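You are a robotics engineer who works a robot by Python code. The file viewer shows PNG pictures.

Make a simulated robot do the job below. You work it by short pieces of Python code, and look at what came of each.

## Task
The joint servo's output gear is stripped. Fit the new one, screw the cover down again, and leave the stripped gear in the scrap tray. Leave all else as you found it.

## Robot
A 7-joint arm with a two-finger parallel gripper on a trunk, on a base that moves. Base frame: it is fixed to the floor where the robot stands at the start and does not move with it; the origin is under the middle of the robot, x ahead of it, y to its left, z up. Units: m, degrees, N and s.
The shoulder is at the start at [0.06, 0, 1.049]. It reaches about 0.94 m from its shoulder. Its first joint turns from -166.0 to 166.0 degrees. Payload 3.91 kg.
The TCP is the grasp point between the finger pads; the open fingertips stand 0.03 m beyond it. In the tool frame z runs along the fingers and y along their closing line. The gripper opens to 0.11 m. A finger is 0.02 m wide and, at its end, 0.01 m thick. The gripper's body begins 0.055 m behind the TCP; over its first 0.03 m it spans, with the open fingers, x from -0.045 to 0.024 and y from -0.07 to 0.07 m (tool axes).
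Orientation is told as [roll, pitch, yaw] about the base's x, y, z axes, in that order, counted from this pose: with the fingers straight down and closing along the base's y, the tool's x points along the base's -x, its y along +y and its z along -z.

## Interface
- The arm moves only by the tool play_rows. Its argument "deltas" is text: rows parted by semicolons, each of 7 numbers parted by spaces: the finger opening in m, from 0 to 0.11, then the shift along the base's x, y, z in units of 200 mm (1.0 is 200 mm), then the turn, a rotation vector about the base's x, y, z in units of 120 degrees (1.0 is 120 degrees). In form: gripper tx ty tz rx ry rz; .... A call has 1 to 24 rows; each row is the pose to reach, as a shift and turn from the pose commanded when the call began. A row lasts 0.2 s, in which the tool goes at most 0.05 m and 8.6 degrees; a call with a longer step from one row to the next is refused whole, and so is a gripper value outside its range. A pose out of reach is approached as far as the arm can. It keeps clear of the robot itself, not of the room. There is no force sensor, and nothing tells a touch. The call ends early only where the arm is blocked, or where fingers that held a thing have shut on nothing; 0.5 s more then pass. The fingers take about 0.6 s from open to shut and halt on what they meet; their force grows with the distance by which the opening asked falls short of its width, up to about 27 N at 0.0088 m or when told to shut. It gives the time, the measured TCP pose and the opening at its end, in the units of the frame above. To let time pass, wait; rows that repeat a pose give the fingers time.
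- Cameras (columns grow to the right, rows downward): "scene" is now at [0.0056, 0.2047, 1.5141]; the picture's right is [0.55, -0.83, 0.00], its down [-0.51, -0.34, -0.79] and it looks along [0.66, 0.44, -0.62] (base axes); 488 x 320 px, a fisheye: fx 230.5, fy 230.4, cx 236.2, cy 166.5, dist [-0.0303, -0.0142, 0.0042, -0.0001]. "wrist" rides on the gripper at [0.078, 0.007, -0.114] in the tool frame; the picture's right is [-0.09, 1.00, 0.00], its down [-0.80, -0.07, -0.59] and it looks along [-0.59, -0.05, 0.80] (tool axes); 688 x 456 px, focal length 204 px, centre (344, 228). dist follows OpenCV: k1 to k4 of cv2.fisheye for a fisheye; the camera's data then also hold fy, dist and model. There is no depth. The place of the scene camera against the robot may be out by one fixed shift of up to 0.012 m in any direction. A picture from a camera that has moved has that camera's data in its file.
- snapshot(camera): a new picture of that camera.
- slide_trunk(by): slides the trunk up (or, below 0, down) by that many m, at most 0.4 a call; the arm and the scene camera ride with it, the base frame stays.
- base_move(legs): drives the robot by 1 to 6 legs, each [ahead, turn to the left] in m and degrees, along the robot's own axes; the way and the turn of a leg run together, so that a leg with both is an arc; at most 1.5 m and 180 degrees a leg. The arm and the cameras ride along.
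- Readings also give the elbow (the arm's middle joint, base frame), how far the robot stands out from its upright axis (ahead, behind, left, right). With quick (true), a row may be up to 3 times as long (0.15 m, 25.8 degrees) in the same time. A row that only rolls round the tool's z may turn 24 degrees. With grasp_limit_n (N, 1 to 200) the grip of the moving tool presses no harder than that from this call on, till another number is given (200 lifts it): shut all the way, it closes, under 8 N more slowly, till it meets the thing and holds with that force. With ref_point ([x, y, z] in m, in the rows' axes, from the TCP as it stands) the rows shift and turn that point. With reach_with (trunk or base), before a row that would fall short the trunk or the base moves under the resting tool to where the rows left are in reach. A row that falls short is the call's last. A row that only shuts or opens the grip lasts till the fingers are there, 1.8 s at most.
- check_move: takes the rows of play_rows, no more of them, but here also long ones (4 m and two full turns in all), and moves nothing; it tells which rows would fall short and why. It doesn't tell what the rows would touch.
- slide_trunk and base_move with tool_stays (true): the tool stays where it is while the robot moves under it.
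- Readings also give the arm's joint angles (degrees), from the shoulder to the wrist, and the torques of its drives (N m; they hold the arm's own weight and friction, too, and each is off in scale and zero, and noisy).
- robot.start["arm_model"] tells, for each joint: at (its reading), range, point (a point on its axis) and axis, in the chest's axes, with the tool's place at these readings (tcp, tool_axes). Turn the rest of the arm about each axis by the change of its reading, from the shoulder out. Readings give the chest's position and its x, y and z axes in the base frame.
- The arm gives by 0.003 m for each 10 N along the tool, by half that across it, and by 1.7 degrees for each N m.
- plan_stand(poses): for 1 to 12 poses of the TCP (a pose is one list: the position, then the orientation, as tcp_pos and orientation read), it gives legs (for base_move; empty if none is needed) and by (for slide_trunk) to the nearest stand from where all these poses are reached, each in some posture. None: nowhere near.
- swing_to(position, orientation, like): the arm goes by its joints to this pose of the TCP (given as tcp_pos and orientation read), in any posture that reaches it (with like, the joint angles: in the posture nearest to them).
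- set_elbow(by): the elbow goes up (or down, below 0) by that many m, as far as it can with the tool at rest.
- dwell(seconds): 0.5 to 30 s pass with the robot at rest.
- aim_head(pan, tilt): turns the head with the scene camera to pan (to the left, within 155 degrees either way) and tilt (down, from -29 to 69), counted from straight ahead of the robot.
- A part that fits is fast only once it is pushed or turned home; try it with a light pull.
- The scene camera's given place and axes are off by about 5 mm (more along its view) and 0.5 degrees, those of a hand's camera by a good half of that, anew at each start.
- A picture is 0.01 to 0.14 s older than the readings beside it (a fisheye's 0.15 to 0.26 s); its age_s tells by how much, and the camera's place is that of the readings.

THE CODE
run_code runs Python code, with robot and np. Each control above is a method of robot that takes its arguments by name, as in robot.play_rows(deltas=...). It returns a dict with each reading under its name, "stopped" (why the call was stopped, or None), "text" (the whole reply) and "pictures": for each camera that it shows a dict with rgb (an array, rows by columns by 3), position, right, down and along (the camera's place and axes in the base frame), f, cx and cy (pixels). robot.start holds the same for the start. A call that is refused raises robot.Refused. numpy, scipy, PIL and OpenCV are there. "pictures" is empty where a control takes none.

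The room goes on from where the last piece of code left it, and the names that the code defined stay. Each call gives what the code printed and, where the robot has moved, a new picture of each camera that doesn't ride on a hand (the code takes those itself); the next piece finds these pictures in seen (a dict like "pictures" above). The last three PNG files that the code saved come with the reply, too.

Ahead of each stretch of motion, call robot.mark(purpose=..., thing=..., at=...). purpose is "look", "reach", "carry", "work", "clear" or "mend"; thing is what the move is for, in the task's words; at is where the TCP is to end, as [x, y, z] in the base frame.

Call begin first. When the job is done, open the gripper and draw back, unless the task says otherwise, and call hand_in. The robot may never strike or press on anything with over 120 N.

Request:
begin()

```text
The code runs in /workdir/runs/start0.
clock: 0.0
tcp_pos: [0.4735, -0.0796, 1.0442]
orientation: [0.0, 0.0, 0.0]
width: 0.1098
joint angles: [4.2, 11.2, -7.6, 113.0, 1.8, 55.9, -12.7]
joint torques: [0.56, -13.04, -1.57, -5.99, -0.1, 0.06, 0.01]
elbow: [0.1693, -0.0098, 1.4152]
trunk travel left (down, up): [-0.494, 0.116]
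robot x, y, heading: [0.0013, 0.0032, -0.1]
stands out: [0.525, 0.25, 0.281, 0.258]
chest position: [0.0007, -0.0003, 1.0489]
chest axes: [[1.0, 0.0, 0.0], [0.0, 1.0, -0.0001], [0.0, 0.0001, 1.0]]
head pan, tilt: [33.6, 38.0]
at 0 s; pictures: scene
```

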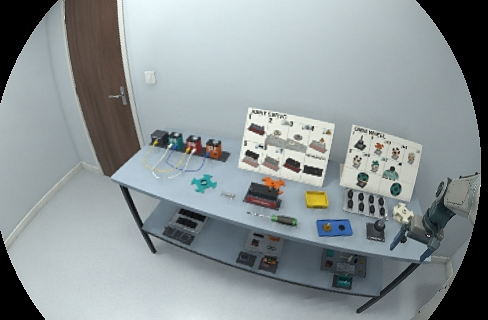

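```python
from PIL import Image
import cv2, json
print({k:v for k,v in robot.start.items() if k not in('pictures','text')})
def save(p,name,crop=None,s=3):
    im=Image.fromarray(p['rgb'])
    if crop: im=im.crop(crop)
    im=im.resize((int(im.width*s),int(im.height*s)),Image.BICUBIC); im.save(name)
r=robot.snapshot(camera='scene'); ps=r['pictures']['scene']
print({k:v for k,v in ps.items() if k!='rgb'})
save(ps,'a.png',(130,90,460,290),4)
r=robot.snapshot(camera='wrist'); pw=r['pictures']['wrist']
print({k:v for k,v in pw.items() if k!='rgb'})
save(pw,'b.png',None,2)
```

```text
{'stopped': None, 'clock': 0.0, 'tcp_pos': [0.4735, -0.0796, 1.0442], 'orientation': [0.0, 0.0, 0.0], 'width': 0.1098, 'joint angles': [4.2, 11.2, -7.6, 113.0, 1.8, 55.9, -12.7], 'joint torques': [0.56, -13.04, -1.57, -5.99, -0.1, 0.06, 0.01], 'elbow': [0.1693, -0.0098, 1.4152], 'trunk travel left (down, up)': [-0.494, 0.116], 'robot x, y, heading': [0.0013, 0.0032, -0.1], 'stands out': [0.525, 0.25, 0.281, 0.258], 'chest position': [0.0007, -0.0003, 1.0489], 'chest axes': [[1.0, 0.0, 0.0], [0.0, 1.0, -0.0001], [0.0, 0.0001, 1.0]], 'head pan, tilt': [33.6, 38.0], 'arm_model': {'at': [4.22, 11.16, -7.61, 113.01, 1.77, 55.94, -12.68], 'range': [[-164.0, 164.0], [-84.0, 118.0], [-147.0, 147.0], [2.0, 147.0], [-164.0, 164.0], [-115.0, 115.0], [-172.0, 172.0]], 'point': [[0.06, 0.0, -0.1599], [0.06, -0.0001, 0.0001], [0.082, -0.0017, 0.1119], [0.1696, -0.0132, 0.3656], [0.281, -0.037, 0.3342], [0.4734, -0.0803, 0.2009], [0.4734, -0.0803, 0.1309]], 'axis': [[0.0, 0.0001, -1.0], [0.0735, 0.9973, 0.0001], [0.193, -0.0143, 0.9811], [0.2024, 0.979, -0.0256], [0.8083, -0.1818, -0.56], [0.2194, 0.9756, 0.0], [0.0, 0.0, -1.0]], 'slides': [False, False, False, False, False, False, False], 'tcp': [0.4734, -0.0803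, -0.0041], 'tool_axes': [[-1.0, -0.0001, 0.0], [-0.0001, 1.0, 0.0], [0.0, 0.0, -1.0]]}}
{'position': array([0.0056, 0.2047, 1.5141]), 'right': array([ 0.5541, -0.8325,  0.    ]), 'down': array([-0.5129, -0.3414, -0.7876]), 'along': array([ 0.6556,  0.4364, -0.6162]), 'f': 230.5, 'cx': 236.2, 'cy': 166.5, 'fy': 230.4, 'dist': array([-0.0303, -0.0142,  0.0042, -0.0001]), 'model': 'fisheye', 'age_s': 0.203}
{'position': array([ 0.3958, -0.0734,  1.159 ]), 'right': array([ 8.750e-02,  9.961e-01, -8.000e-04]), 'down': array([ 0.8012, -0.0698,  0.5942]), 'along': array([ 0.5919, -0.0527, -0.8042]), 'f': 204.4, 'cx': 344.0, 'cy': 228.0, 'age_s': 0.112}
at 0 s; pictures: a.png, b.png
```

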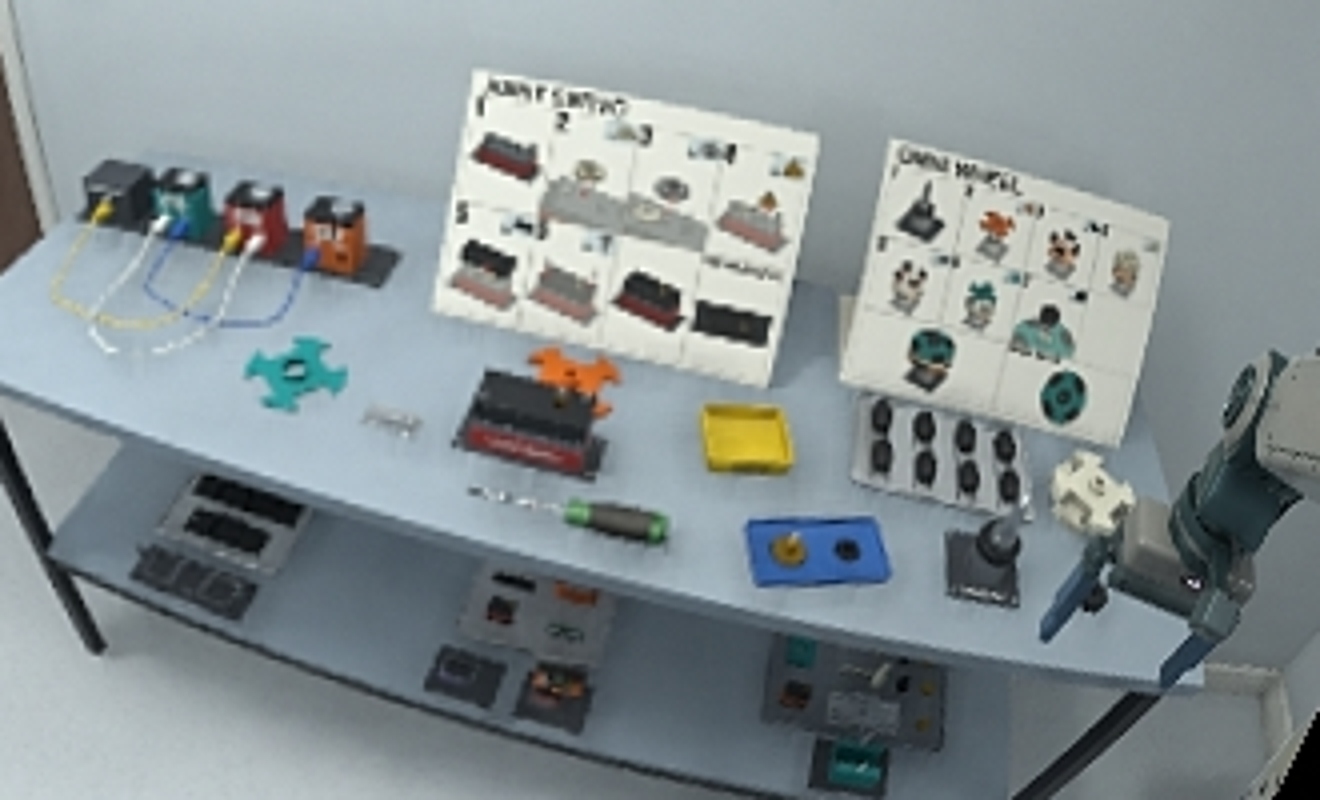

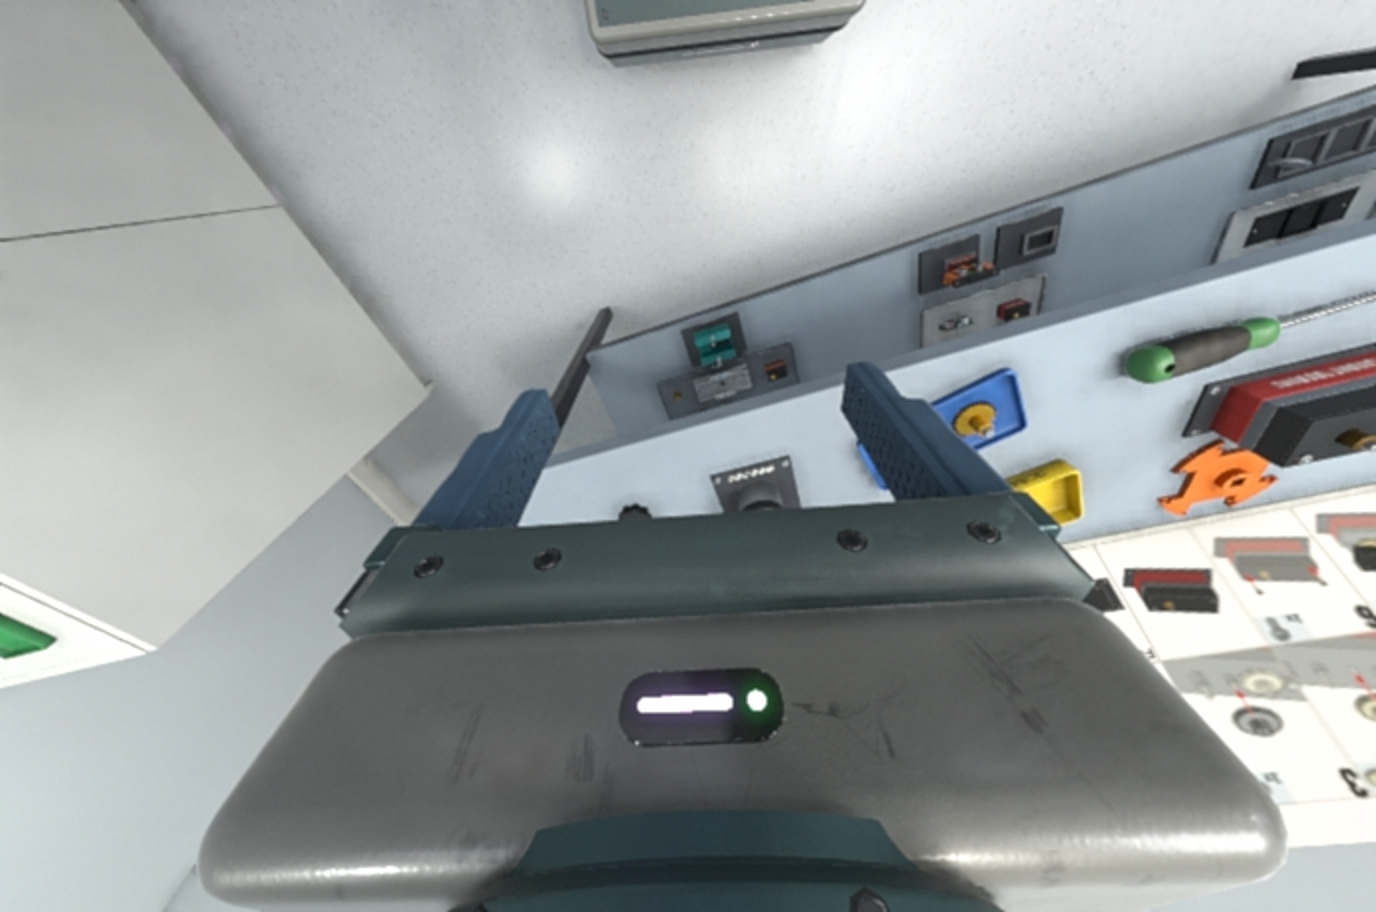

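```python
from scipy.spatial.transform import Rotation as Rot
np.set_printoptions(precision=4,suppress=True,linewidth=150)
def ray(p,u,v):
    if p.get('model')=='fisheye':
        K=np.array([[p['f'],0,p['cx']],[0,p['fy'],p['cy']],[0,0,1]])
        x,y=cv2.fisheye.undistortPoints(np.array([[[u,v]]],float),K,np.array(p['dist'],float))[0,0]
    else: x,y=(u-p['cx'])/p['f'],(v-p['cy'])/p['f']
    d=x*np.array(p['right'])+y*np.array(p['down'])+np.array(p['along'])
    return np.array(p['position']),d/np.linalg.norm(d)
def proj(p,X):
    X=np.atleast_2d(np.array(X,float))-p['position']
    c=np.stack([X@p['right'],X@p['down'],X@p['along']],1)
    if p.get('model')=='fisheye':
        r=np.hypot(c[:,0],c[:,1]);th=np.arctan2(r,c[:,2]);k=p['dist']
        td=th*(1+k[0]*th**2+k[1]*th**4+k[2]*th**6+k[3]*th**8)
        return np.stack([p['cx']+p['f']*td*c[:,0]/r,p['cy']+p['fy']*td*c[:,1]/r],1)
    return np.stack([p['cx']+p['f']*c[:,0]/c[:,2],p['cy']+p['f']*c[:,1]/c[:,2]],1)
def onz(p,u,v,z):
    o,d=ray(p,u,v);return o+d*(z-o[2])/d[2]
def tri(*obs):
    A=np.zeros((3,3));b=np.zeros(3);R=[]
    for p,u,v in obs:
        o,d=ray(p,u,v);M=np.eye(3)-np.outer(d,d);A+=M;b+=M@o;R.append((o,M))
    X=np.linalg.solve(A,b)
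    return X,[round(float(np.linalg.norm(M@(X-o))),4) for o,M in R]
S=lambda x,y:(ps,130+x/4-.375,90+y/4-.375)
W=lambda x,y:(pw,x/2-.25,y/2-.25)
print('gear',tri(S(788,550),W(975,418)))
print('handle end',tri(S(660,527),W(1145,363)))
print('orange',tri(S(572,372),W(1225,478)))
print('blue corner',tri(S(750,585),W(1012,370)))
print('base plate corner',tri(S(946,596),W(790,457)))
for n,(x,y) in dict(edge1=(0,385),edge2=(600,568),edge3=(1150,668),servoFL=(452,443),servoFR=(597,477),yellow=(746,440),boardL=(432,312),boardR=(768,387),tip=(470,490)).items():
    print(n,onz(*S(x,y),0.8))
```

```text
gear (array([0.6287, 0.1898, 0.811 ]), [0.0006, 0.0006])
handle end (array([0.5799, 0.3156, 0.82  ]), [0.0016, 0.0016])
orange (array([0.7394, 0.4952, 0.8109]), [0.0049, 0.0049])
blue corner (array([0.5801, 0.2114, 0.8021]), [0.004, 0.004])
base plate corner (array([0.6612, 0.0106, 0.8061]), [0.0036, 0.0036])
edge1 [0.3472 1.0602 0.8   ]
edge2 [0.5215 0.3492 0.8   ]
edge3 [ 0.6741 -0.2708  0.8   ]
servoFL [0.5854 0.5578 0.8   ]
servoFR [0.6257 0.4044 0.8   ]
yellow [0.7632 0.2824 0.8   ]
boardL [0.7617 0.6994 0.8   ]
boardR [0.8628 0.2869 0.8   ]
tip [0.5395 0.5068 0.8   ]
at 0 s; pictures: none, as the robot has not moved
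```

```python
im=Image.fromarray(pw['rgb']).crop((420,120,688,420)).rotate(180).resize((268*4,300*4),Image.BICUBIC);im.save('a.png')
for z in (0,0.1,0.2): print(onz(*W(610,62),z),onz(*W(830,42),z))
save(ps,'b.png',None,3)
print(robot.plan_stand(poses=[[0.64,0.49,0.87,0,0,14],[0.64,0.49,1.1,0,0,14],[0.63,0.19,0.83,0,0,14],[0.76,0.28,0.85,0,0,14],[0.56,0.36,0.83,0,0,14]]))
```

```text
[ 0.2291 -0.222   0.    ] [0.2391 0.2255 0.    ]
[ 0.2435 -0.2092  0.1   ] [0.2527 0.1997 0.1   ]
[ 0.2579 -0.1964  0.2   ] [0.2662 0.1739 0.2   ]
{'stopped': None, 'text': 'legs: [[0.0, 45.0], [0.2121, 0.0], [0.0, -45.0]]\nby: 0.1', 'legs': [[0.0, 45.0], [0.2121, 0.0], [0.0, -45.0]], 'by': 0.1, 'pictures': {}}
at 0 s; pictures: scene, a.png, b.png
```

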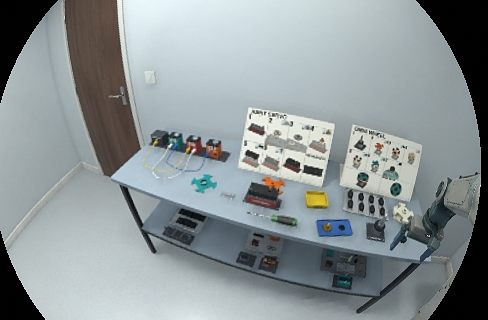

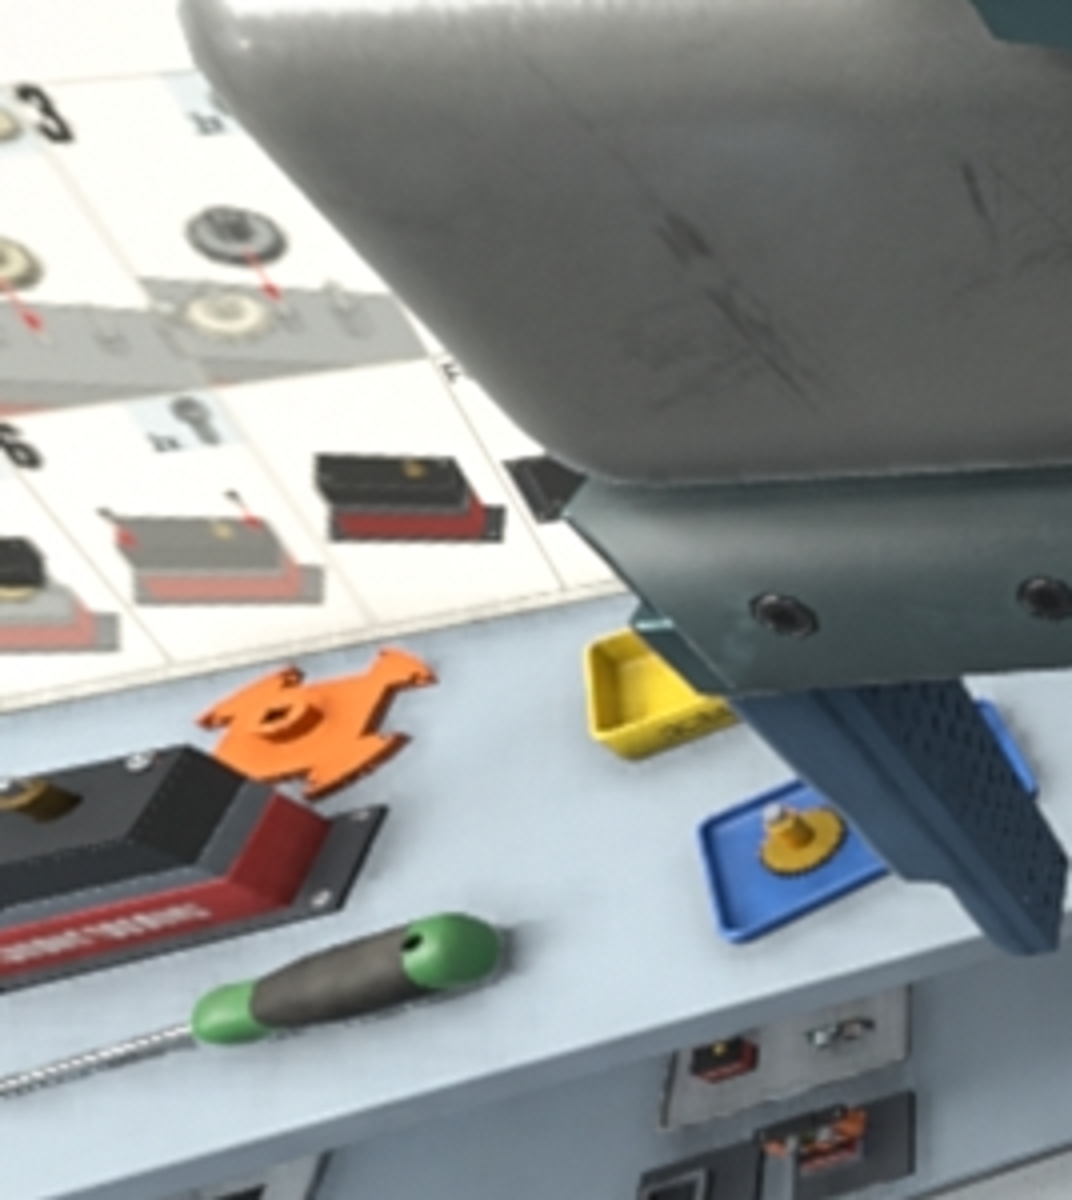

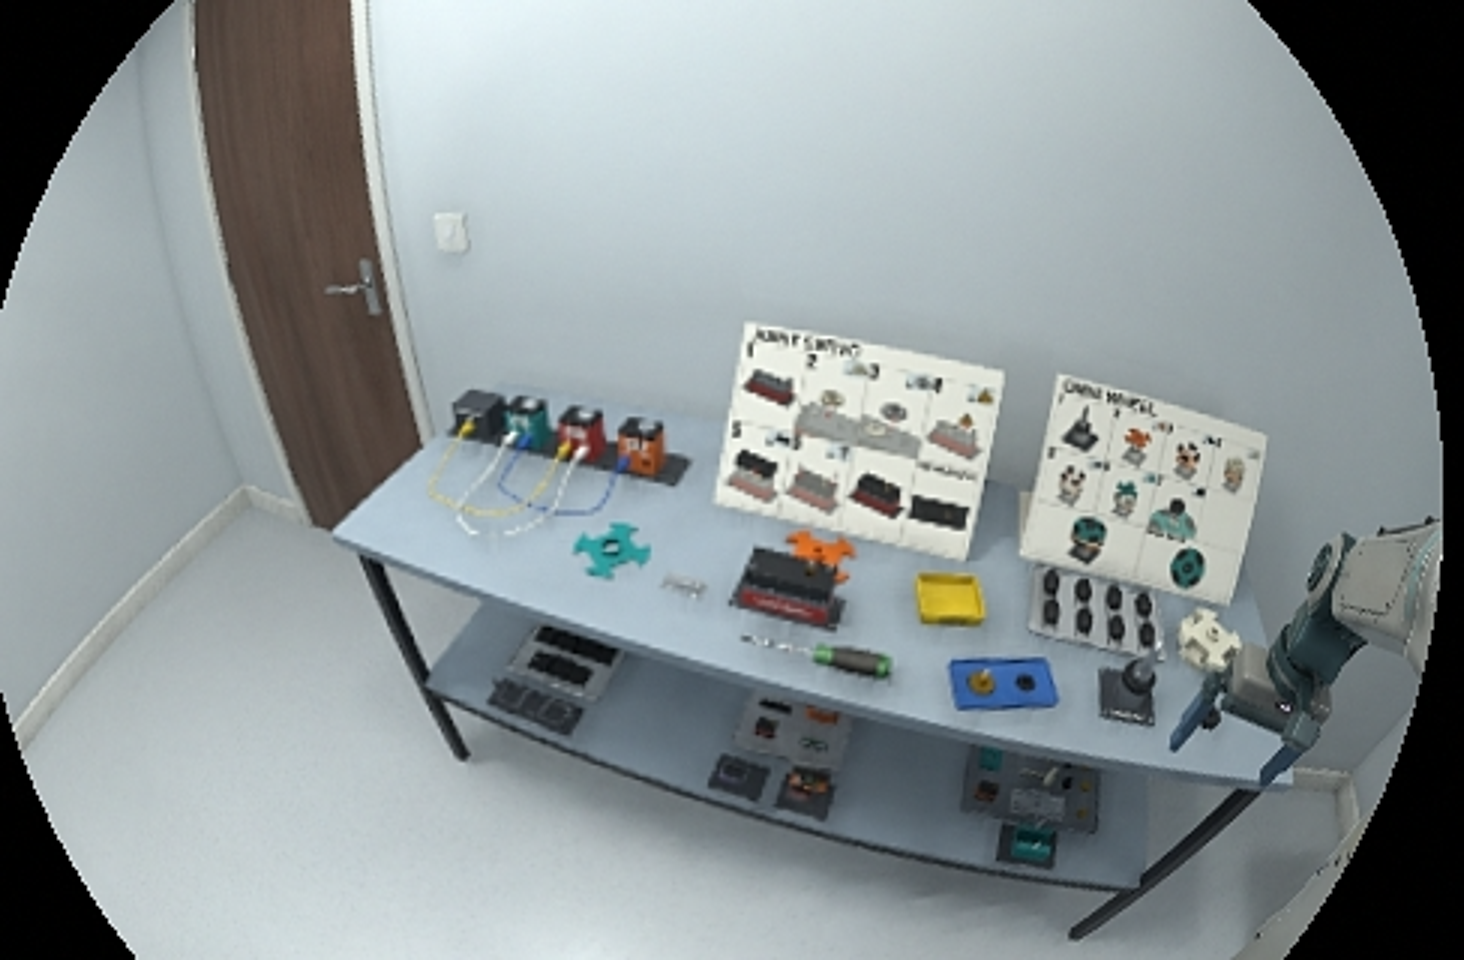

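```python
def show(r,keys=('stopped','clock','tcp_pos','orientation','width','joint angles','joint torques')):
    print({k:r.get(k) for k in keys})
robot.mark(purpose='reach',thing='joint servo',at=[0.59,0.29,1.044])
r=robot.base_move(legs=[[0,66],[0.275,0],[0,-52.1]]);print(r['text'])
r=robot.aim_head(pan=-6,tilt=46);print(r['text'])
ps1=robot.snapshot(camera='scene')['pictures']['scene'];pw1=robot.snapshot(camera='wrist')['pictures']['wrist']
save(ps1,'a.png',(100,50,400,260),4.5)
Image.fromarray(pw1['rgb']).rotate(180).resize((1376,912),Image.BICUBIC).save('b.png')
```

```text
clock: 7.2
tcp_pos: [0.5944, 0.2674, 1.0458]
orientation: [0.0, 0.0, 12.1]
width: 0.1098
joint angles: [4.3, 11.2, -7.6, 113.0, 1.8, 55.9, -12.7]
joint torques: [0.28, -13.35, -1.56, -5.92, -0.19, 0.0, 0.03]
elbow: [0.2845, 0.2703, 1.4141]
trunk travel left (down, up): [-0.494, 0.116]
robot x, y, heading: [0.1135, 0.2504, 11.9]
stands out: [0.525, 0.257, 0.281, 0.258]
chest position: [0.1134, 0.2465, 1.0502]
chest axes: [[0.9777, 0.2102, 0.0], [-0.2102, 0.9777, -0.0002], [0.0, 0.0002, 1.0]]
head pan, tilt: [33.6, 38.0]
clock: 8.7
tcp_pos: [0.5944, 0.2672, 1.0458]
orientation: [0.0, 0.0, 12.1]
width: 0.1098
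joint angles: [4.2, 11.2, -7.6, 113.0, 1.8, 55.9, -12.7]
joint torques: [0.48, -12.77, -1.64, -5.97, -0.06, 0.05, -0.01]
elbow: [0.2845, 0.2703, 1.4141]
trunk travel left (down, up): [-0.494, 0.116]
robot x, y, heading: [0.1135, 0.2504, 11.9]
stands out: [0.525, 0.257, 0.258, 0.258]
chest position: [0.1135, 0.2464, 1.0502]
chest axes: [[0.9777, 0.2101, 0.0], [-0.2101, 0.9777, -0.0001], [0.0, 0.0001, 1.0]]
head pan, tilt: [-6.1, 45.9]
at 9 s; pictures: scene, a.png, b.png
```

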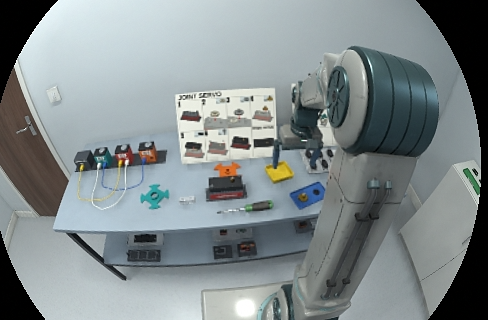

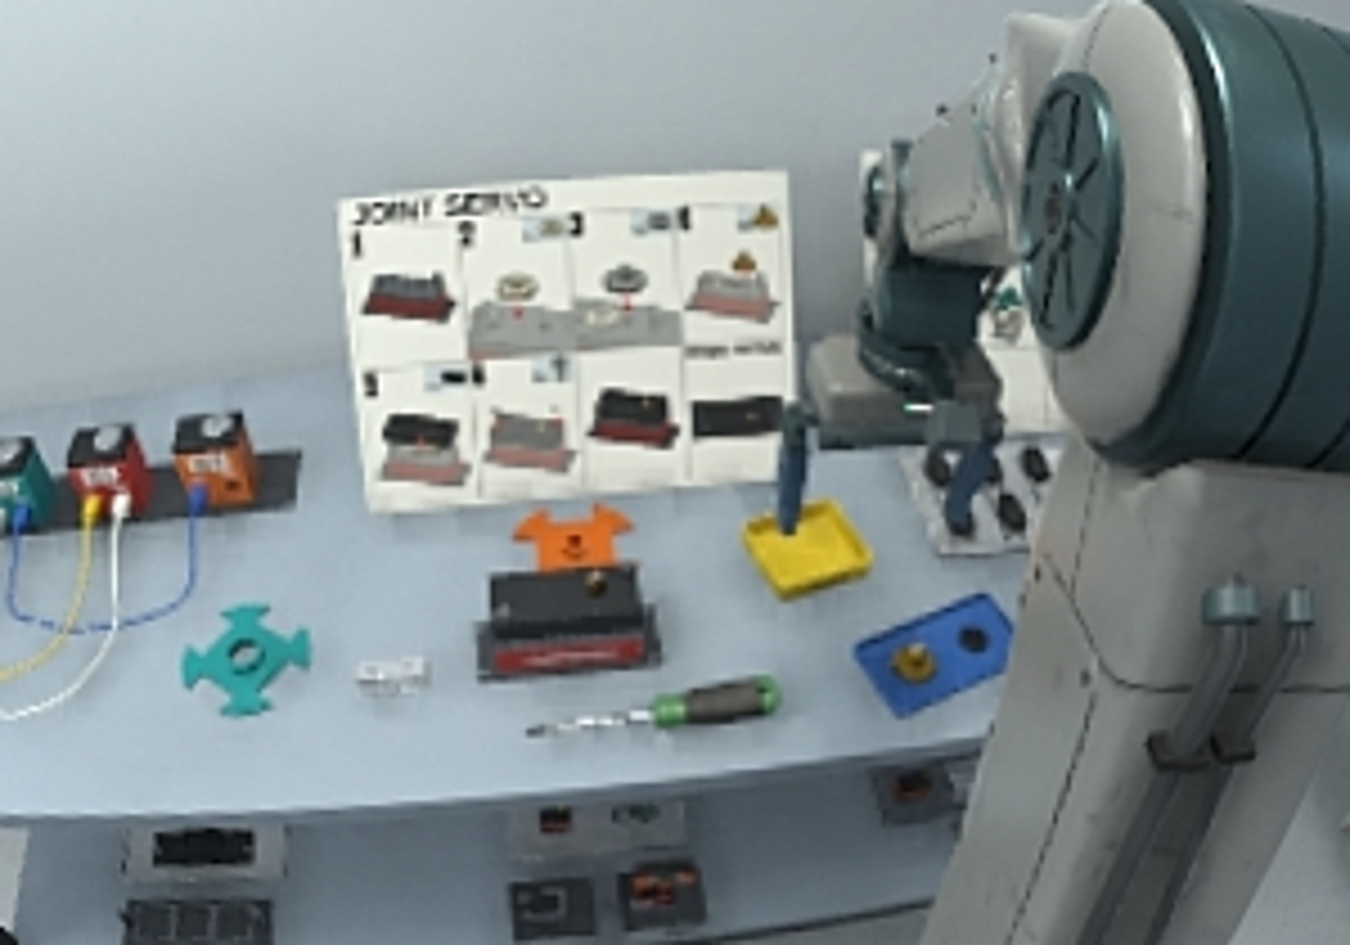

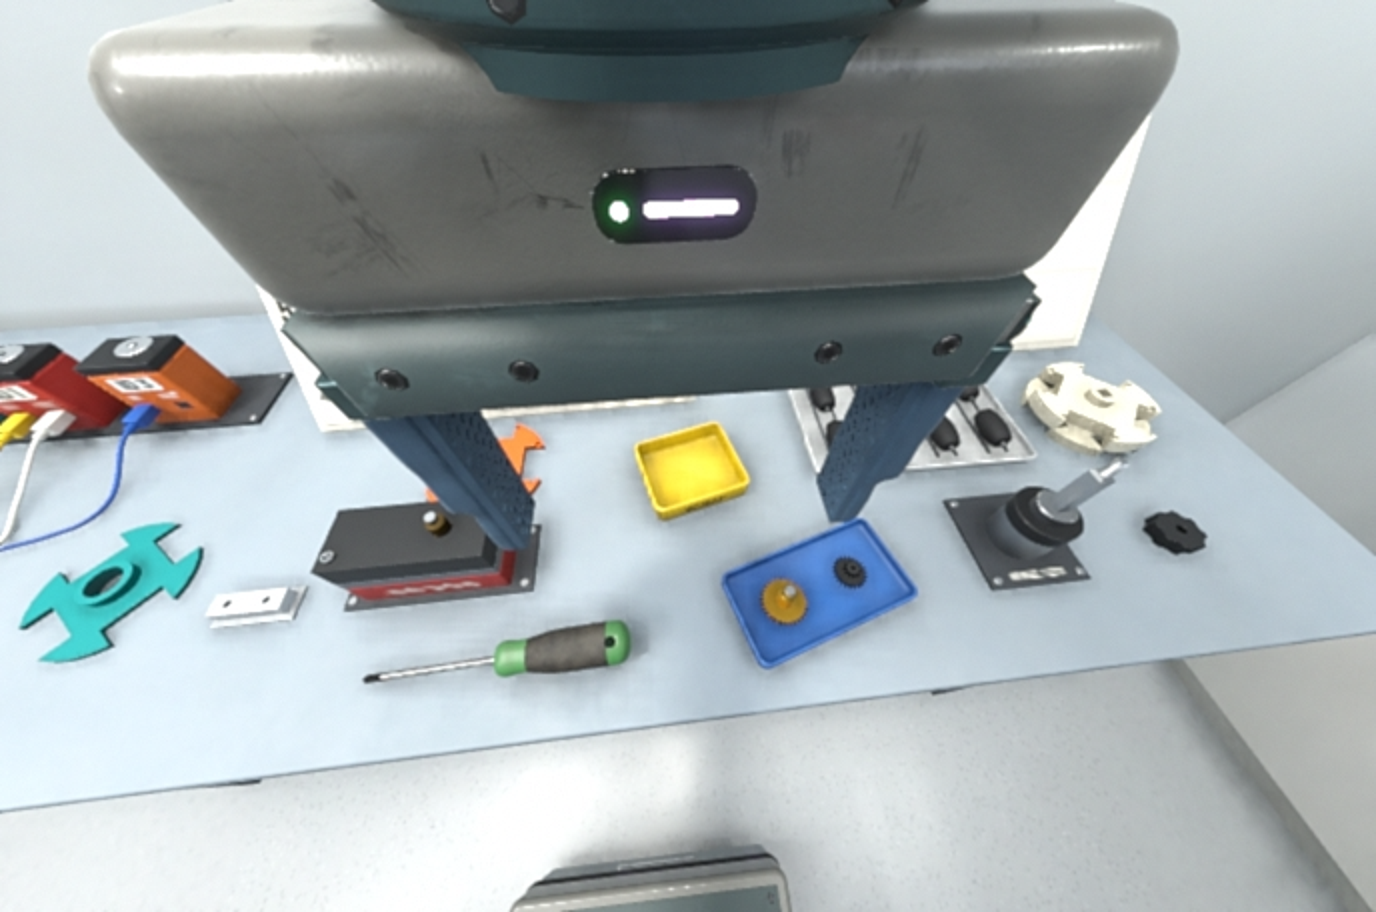

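```python
R0=np.diag([-1.,1,-1])
def RfromO(o): return Rot.from_euler('xyz',o,degrees=True).as_matrix()@R0
def OfromR(R): return Rot.from_matrix(R@R0).as_euler('xyz',degrees=True)
def snap(cam='wrist',n=6):
    acc=None
    for i in range(n):
        r=robot.snapshot(camera=cam);p=r['pictures'][cam]
        acc=p['rgb'].astype(float) if acc is None else acc+p['rgb']
    p=dict(p);p['f32']=(acc/n).astype(np.float32);p['rgb']=np.clip(acc/n+.5,0,255).astype(np.uint8);p['r']={k:v for k,v in r.items() if k!='pictures'}
    return p
from PIL import ImageDraw
def zoom(p,box,name=None,s=None,pts=None,grid=10,gamma=1.0,rot=False):
    x0,y0,x1,y1=[int(round(b)) for b in box]
    if s is None: s=max(1,int(1100/max(x1-x0,y1-y0)))
    a=(255*(np.asarray(p.get('f32',p['rgb']),float)/255)**gamma).astype(np.uint8)
    im=Image.fromarray(a).crop((x0,y0,x1,y1)).resize(((x1-x0)*s,(y1-y0)*s),Image.BICUBIC)
    d=ImageDraw.Draw(im)
    if pts is not None:
        for u,v in np.atleast_2d(pts):
            X,Y=(u-x0+.5)*s,(v-y0+.5)*s;d.ellipse((X-1.5,Y-1.5,X+1.5,Y+1.5),fill=(255,0,255))
    if rot: im=im.rotate(180)
    elif grid:
        for u in range(-(-x0//grid)*grid,x1,grid): X=(u-x0+.5)*s;d.line((X,0,X,8),fill='red');d.text((X+2,8),str(u),fill='red')
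        for v in range(-(-y0//grid)*grid,y1,grid): Y=(v-y0+.5)*s;d.line((0,Y,8,Y),fill='red');d.text((10,Y-5),str(v),fill='red')
    if name: im.save(name)
    return im
pw1=snap('wrist');ps1=snap('scene')
print(pw1['r'])
print({k:v for k,v in pw1.items() if k not in('rgb','f32','r')})
zoom(pw1,(360,90,600,230),'a.png',s=6)
zoom(ps1,(170,80,290,170),'b.png',s=11)
```

```text
{'stopped': None, 'text': 'taken', 'taken': ''}
{'position': array([0.5171, 0.2571, 1.1582]), 'right': array([-0.1241,  0.9923, -0.001 ]), 'down': array([0.798 , 0.1003, 0.5942]), 'along': array([ 0.5898,  0.073 , -0.8043]), 'f': 204.4, 'cx': 344.0, 'cy': 228.0, 'age_s': 0.094}
at 9 s; pictures: a.png, b.png
```

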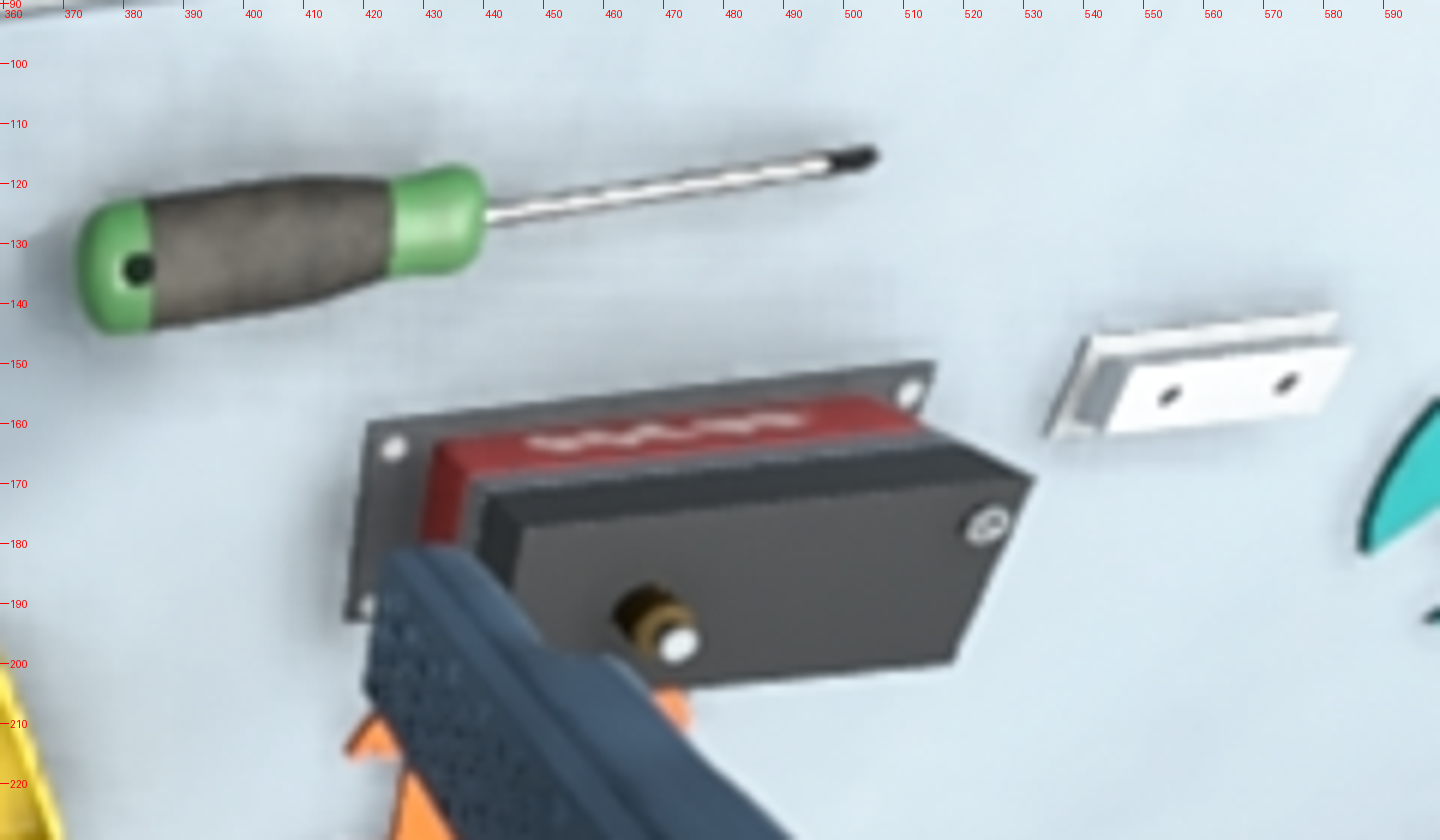

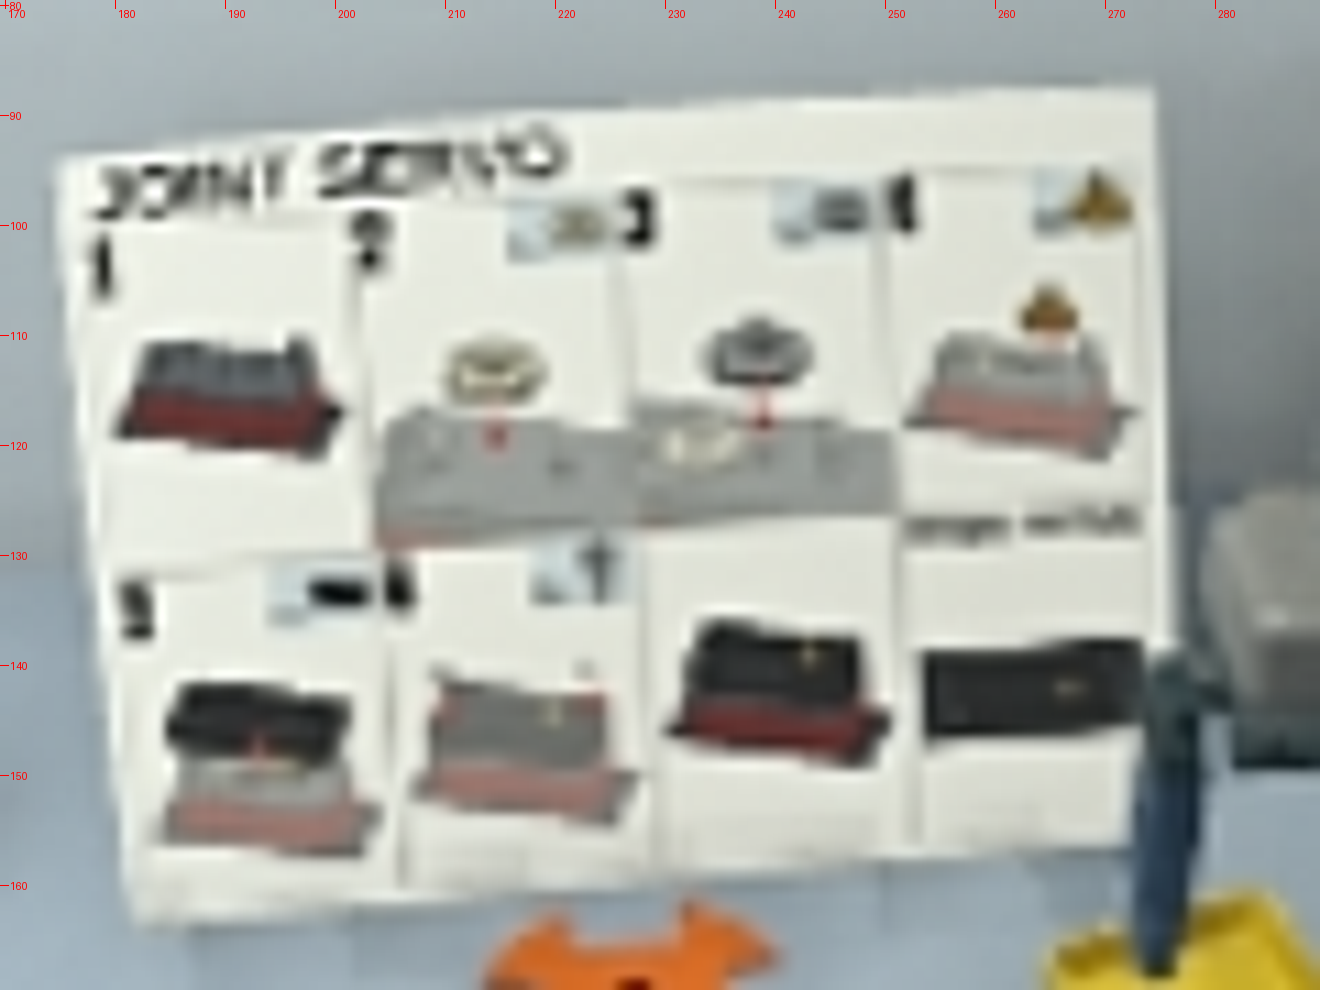

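```python
import time
S1=lambda x,y:(ps1,100+x/4.5-.39,50+y/4.5-.39)
Z=lambda x,y:(pw1,360+x/6-.5,90+y/6-.5)
print('cover FL',tri(S1(488,622),Z(1036,478)))
print('cover BL',tri(S1(488,574),Z(954,663)))
print('shaft',tri(S1(597,575),Z(678,644)))
print('plate FL',tri(S1(477,682),Z(936,360)))
print('plate FR',tri(S1(663,664),Z(367,423)))
print('tip',tri(S1(526,733),Z(878,155)))
print('hend',tri(S1(781,693),Z(78,270)))
print('gear top',tri(S1(916,650),(pw1,687.5-790/2,455.5-592/2)))
print('board TL',tri(S1(337,199),S(474,69)),'TR',tri(S1(787,171),S(819,133)))
zoom(pw1,(220,110,370,250),'a.png',rot=True)
```

```text
cover FL (array([0.5892, 0.5375, 0.8726]), [0.0003, 0.0003])
cover BL (array([0.6366, 0.5463, 0.8753]), [0.0, 0.0])
shaft (array([0.631 , 0.4572, 0.8934]), [0.0015, 0.0015])
plate FL (array([0.5777, 0.5514, 0.8069]), [0.0005, 0.0005])
plate FR (array([0.6141, 0.4011, 0.8058]), [0.0009, 0.0009])
tip (array([0.5323, 0.5034, 0.8092]), [0.0012, 0.0012])
hend (array([0.5799, 0.306 , 0.8259]), [0.0024, 0.0024])
gear top (array([0.6368, 0.1862, 0.8189]), [0.0003, 0.0003])
board TL (array([0.8775, 0.7172, 1.0824]), [0.0004, 0.0004]) TR (array([0.9717, 0.3196, 1.0818]), [0.0015, 0.0015])
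at 9 s; pictures: a.png
```

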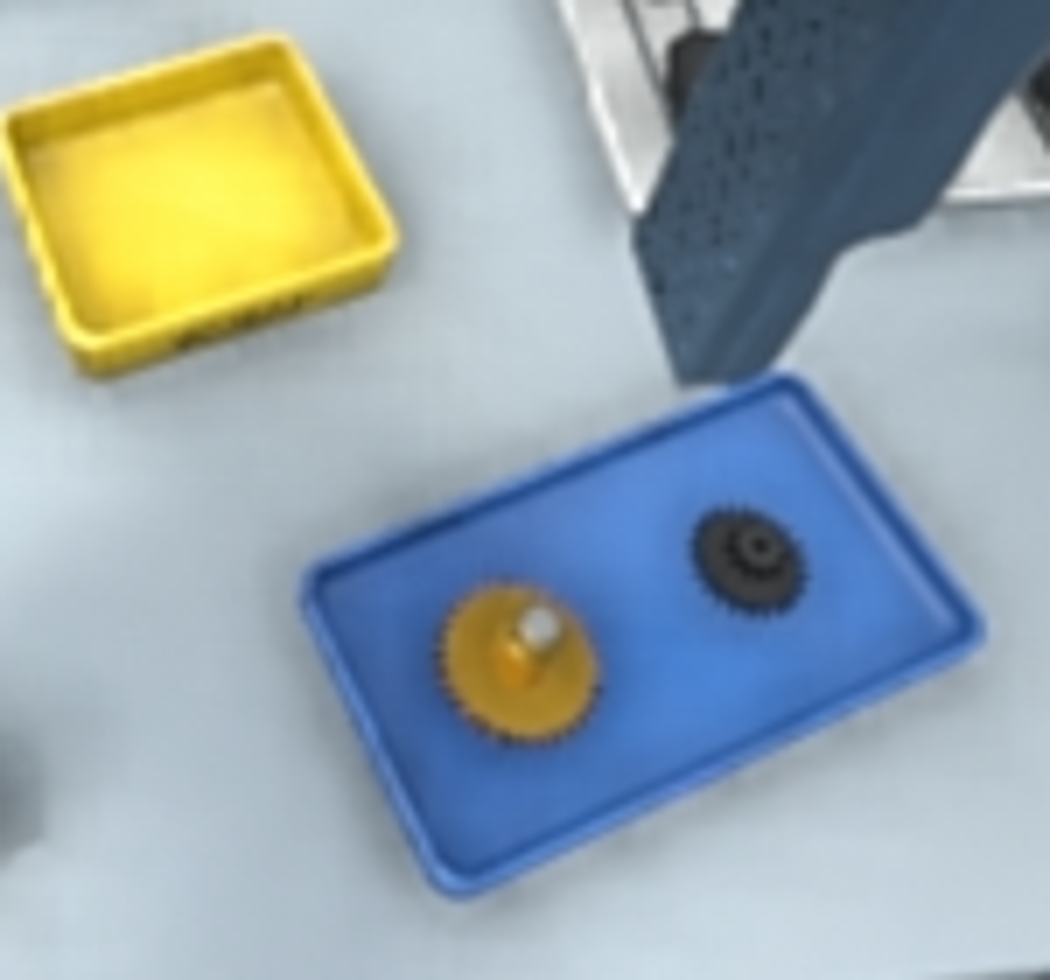

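```python
from scipy.spatial.transform import Slerp
class St: pass
C=St(); C.p=np.array([0.5937,0.2673,1.0450]); C.R=RfromO([0,0,12.13]); C.g=0.11; C.log=[]; C.last=None
def ang(Ra,Rb): return np.degrees(Rot.from_matrix(Ra@Rb.T).magnitude())
def rows_of(poses):
    out=[]
    for p,R,g in poses:
        t=(np.array(p)-C.p)/0.2; rv=Rot.from_matrix(R@C.R.T).as_rotvec(degrees=True)/120
        out.append('%.4f '%g+' '.join('%.6f'%x for x in list(t)+list(rv)))
    return '; '.join(out)
def path(wps,v=0.04,w=8.0,ease=True,smooth=0.0):
    """wps: list of (p,R,g); None keeps the former. Rows along the polyline, corners rounded by smooth (in rows)."""
    P=[C.p];Rs=[C.R];G=[C.g]
    for p,R,g in wps:
        P.append(P[-1] if p is None else np.array(p,float));Rs.append(Rs[-1] if R is None else R);G.append(G[-1] if g is None else g)
    P=np.array(P);T=[0]
    for i in range(1,len(P)): T.append(T[-1]+max(np.linalg.norm(P[i]-P[i-1])/v,ang(Rs[i],Rs[i-1])/w,1e-3))
    T=np.array(T);L=T[-1];sl=Slerp(T,Rot.from_matrix(np.array(Rs)))
    n=1
    while True:
        st=np.ones(n)
        if ease and n>2: st[0]=.55;st[-1]=.4
        if ease and n>5: st[-2]=.8
        if st.sum()>=L-1e-9: break
        n+=1
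    ts=np.minimum(np.cumsum(st)/st.sum()*L,L)
    f=lambda t:np.array([np.interp(t,T,P[:,k]) for k in range(3)])
    out=[]
    for t in ts:
        h=min(smooth,t,L-t)
        out.append((np.mean([f(t+h*s) for s in np.linspace(-1,1,9)],0),sl(t).as_matrix(),float(np.interp(t,T,G))))
    return out
def play(poses,quiet=False,**kw):
    k=-(-len(poses)//24);m=-(-len(poses)//k)
    for i in range(0,len(poses),m):
        ch=poses[i:i+m]
        r=robot.play_rows(deltas=rows_of(ch),**kw);C.last=r
        C.p,C.R,C.g=np.array(ch[-1][0],float),ch[-1][1],ch[-1][2]
        e=(np.array(r['tcp_pos'])-C.p)*1000;er=Rot.from_matrix(RfromO(r['orientation'])@C.R.T).as_rotvec(degrees=True)
        C.log.append((C.p.copy(),C.R.copy(),{k:v for k,v in r.items() if k!='pictures'}))
        if not quiet or r['stopped']: print('t',r['clock'],'tcp',r['tcp_pos'],r['orientation'],'err mm',e.round(1),'deg',er.round(2),'w',r['width'],'\n   q',r['joint angles'],'tau',r['joint torques'])
        if r['stopped'] or np.linalg.norm(e)>8:
            print('!!',r['text']);raise RuntimeError('stopped: %s'%r['stopped'])
    return r
def check(poses):
    if len(poses)>24: poses=[poses[int(round(i))] for i in np.linspace(0,len(poses)-1,24)]
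    print(robot.check_move(deltas=rows_of(poses))['text'])
V={}
def view(name,n=6):
    p=snap('wrist',n);p['cp']=C.p.copy();p['cR']=C.R.copy();p['read']=C.log[-1][2] if C.log else None;V[name]=p;return p
pw1['cp']=C.p.copy();pw1['cR']=C.R.copy();pw1['read']={k:v for k,v in r.items() if k!='pictures'};V['v0']=pw1
pl=path([([0.645,0.42,0.99],None,None),([0.668,0.525,0.95],RfromO([0,0,5]),0.11)],smooth=2)
check(pl)
robot.mark(purpose='look',thing='cover screws of the joint servo',at=[0.668,0.525,0.95])
r=play(pl);print(r['text'],list(r['pictures']))
p=view('v1')
zoom(p,(0,0,688,300),'a.png',s=2,grid=20)
zoom(p,(200,20,400,160),'b.png',s=7)
```

```text
every row is in reach
t 11.0 tcp [0.6682, 0.5251, 0.9502] [0.1, 0.0, 4.9] err mm [0.2 0.1 0.2] deg [ 0.1   0.01 -0.1 ] w 0.1098 
   q [-17.8, 36.9, -2.5, 89.4, 2.0, 53.8, 21.9] tau [0.86, -20.51, -1.19, -5.73, 0.04, 0.06, -0.04]
clock: 11.0
tcp_pos: [0.6682, 0.5251, 0.9502]
orientation: [0.1, 0.0, 4.9]
width: 0.1098
joint angles: [-17.8, 36.9, -2.5, 89.4, 2.0, 53.8, 21.9]
joint torques: [0.86, -20.51, -1.19, -5.73, 0.04, 0.06, -0.04]
elbow: [0.3981, 0.3855, 1.3297]
joints allow a turn about the tool's z of: [190.0, -240.0]
trunk travel left (down, up): [-0.494, 0.116]
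robot x, y, heading: [0.1135, 0.2504, 11.9]
stands out: [0.654, 0.257, 0.258, 0.258]
chest position: [0.1135, 0.2463, 1.0502]
chest axes: [[0.9776, 0.2102, 0.0], [-0.2102, 0.9776, 0.0001], [0.0001, -0.0001, 1.0]]
head pan, tilt: [-6.1, 45.9] []
at 11 s; pictures: scene, a.png, b.png
```

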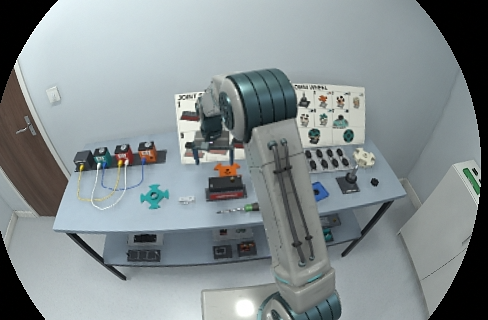

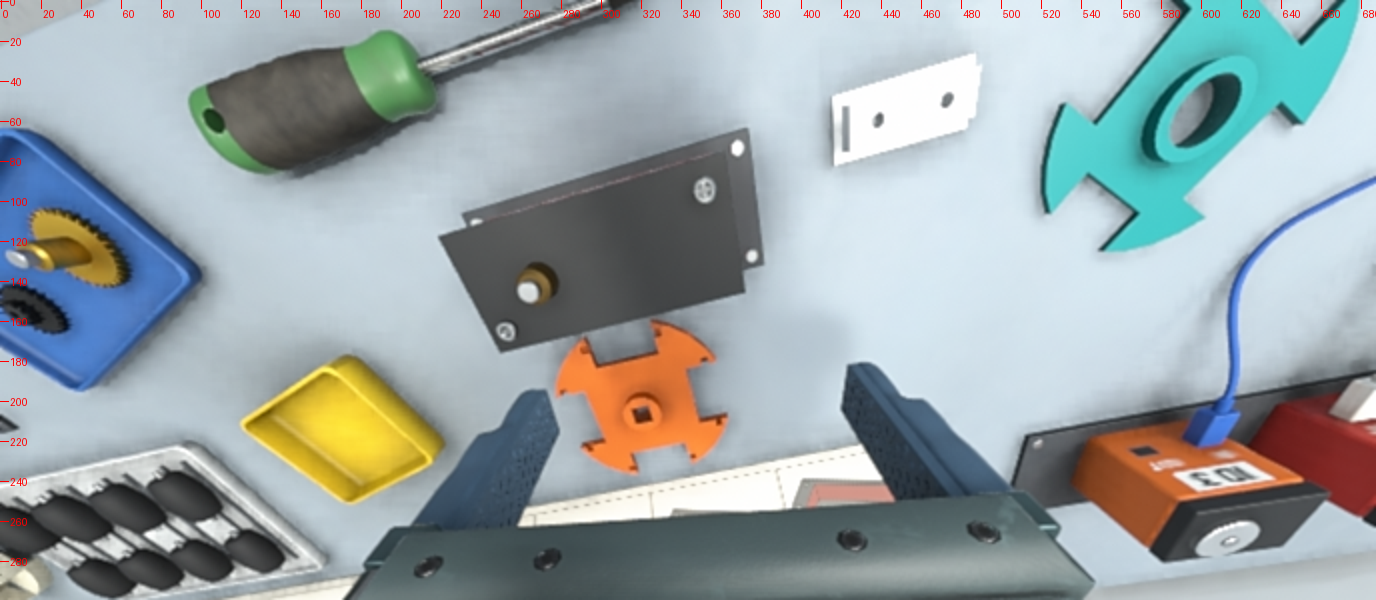

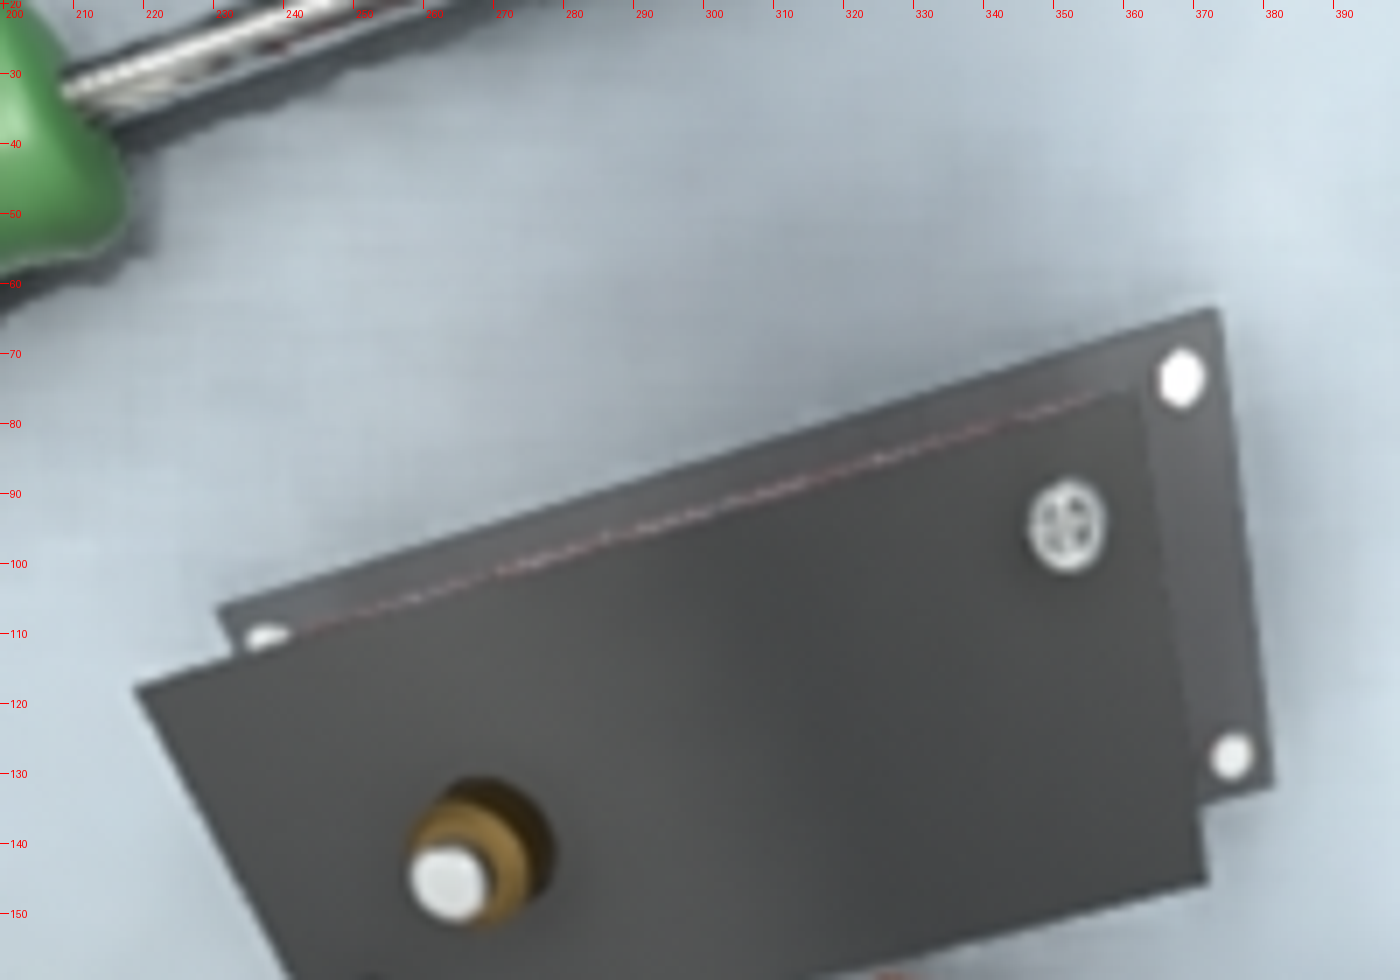

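```python
def ortho(p,c,z,half,name=None,res=None,pts=None,gamma=1.0,size=600,yaw=0,lo=0,hi=255):
    """top view: up = +x(rotated by yaw), left = +y"""
    g=(np.arange(size)+.5)/size*2*half-half
    a,b=np.meshgrid(-g,-g,indexing='ij');cy,sy=np.cos(np.radians(yaw)),np.sin(np.radians(yaw))
    X=np.stack([c[0]+a*cy-b*sy,c[1]+a*sy+b*cy,np.full_like(a,z)],-1).reshape(-1,3)
    uv=proj(p,X).reshape(size,size,2).astype(np.float32)
    o=cv2.remap(np.asarray(p.get('f32',p['rgb']),np.float32),uv[...,0],uv[...,1],cv2.INTER_CUBIC)
    im=Image.fromarray((255*np.clip((o-lo)/(hi-lo),0,1)**gamma).astype(np.uint8));d=ImageDraw.Draw(im)
    if pts is not None:
        for q in np.atleast_2d(pts):
            dx,dy=q[0]-c[0],q[1]-c[1];A,B=dx*cy+dy*sy,-dx*sy+dy*cy
            Xp,Yp=(half-B)/2/half*size,(half-A)/2/half*size;d.ellipse((Xp-1.5,Yp-1.5,Xp+1.5,Yp+1.5),fill=(255,0,255))
    if name: im.save(name)
    return im
def tile(ims,name,cols=None):
    cols=cols or len(ims);w=max(i.width for i in ims);h=max(i.height for i in ims);rows=-(-len(ims)//cols)
    o=Image.new('RGB',(w*cols,h*rows))
    for k,i in enumerate(ims): o.paste(i,((k%cols)*w,(k//cols)*h))
    o.save(name)
def zc(p,u,v,h=15,s=14,**k): 
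    u,v=int(round(u)),int(round(v));k.setdefault('grid',5);return zoom(p,(u-h,v-h,u+h,v+h),s=s,**k)
p=V['v1']
tile([zc(p,351,94),zc(p,252,165),zc(p,439,60),zc(p,473,50),zc(pw1,524,177),zc(pw1,564,154)],'a.png',3)
print('A',tri((p,351.8,94.5),(pw1,524.2,177)))
print('h1',tri((p,438.7,59.5),(pw1,554.5,155.5)));print('h2',tri((p,473.3,49.5),(pw1,574,153.3)))
print('shaft',tri((p,263.6,145.6),(pw1,472.5,196.8)))
print('boltFL',tri((p,368.3,73.5),(pw1,511,154.8)))
print('covBL',tri((p,372.3,146),Z(954,663)));print('covFR',tri((p,218.5,117.7),Z(523,527)))
tile([ortho(p,(0.597,0.529),0.876,0.008),ortho(p,onz(p,252.3,165.3,0.876),0.876,0.008)],'b.png')
zoom(p,(0,0,230,200),'c.png',s=5)
```

```text
A (array([0.6014, 0.5317, 0.8743]), [0.0006, 0.0006])
h1 (array([0.5776, 0.6148, 0.815 ]), [0.0001, 0.0001])
h2 (array([0.5705, 0.6453, 0.8139]), [0.0001, 0.0001])
shaft (array([0.6346, 0.4607, 0.8908]), [0.001, 0.001])
boltFL (array([0.5876, 0.5503, 0.8061]), [0.0004, 0.0004])
covBL (array([0.64  , 0.5513, 0.8705]), [0.0013, 0.0013])
covFR (array([0.6171, 0.4214, 0.872 ]), [0.0009, 0.0009])
at 11 s; pictures: a.png, b.png, c.png
```

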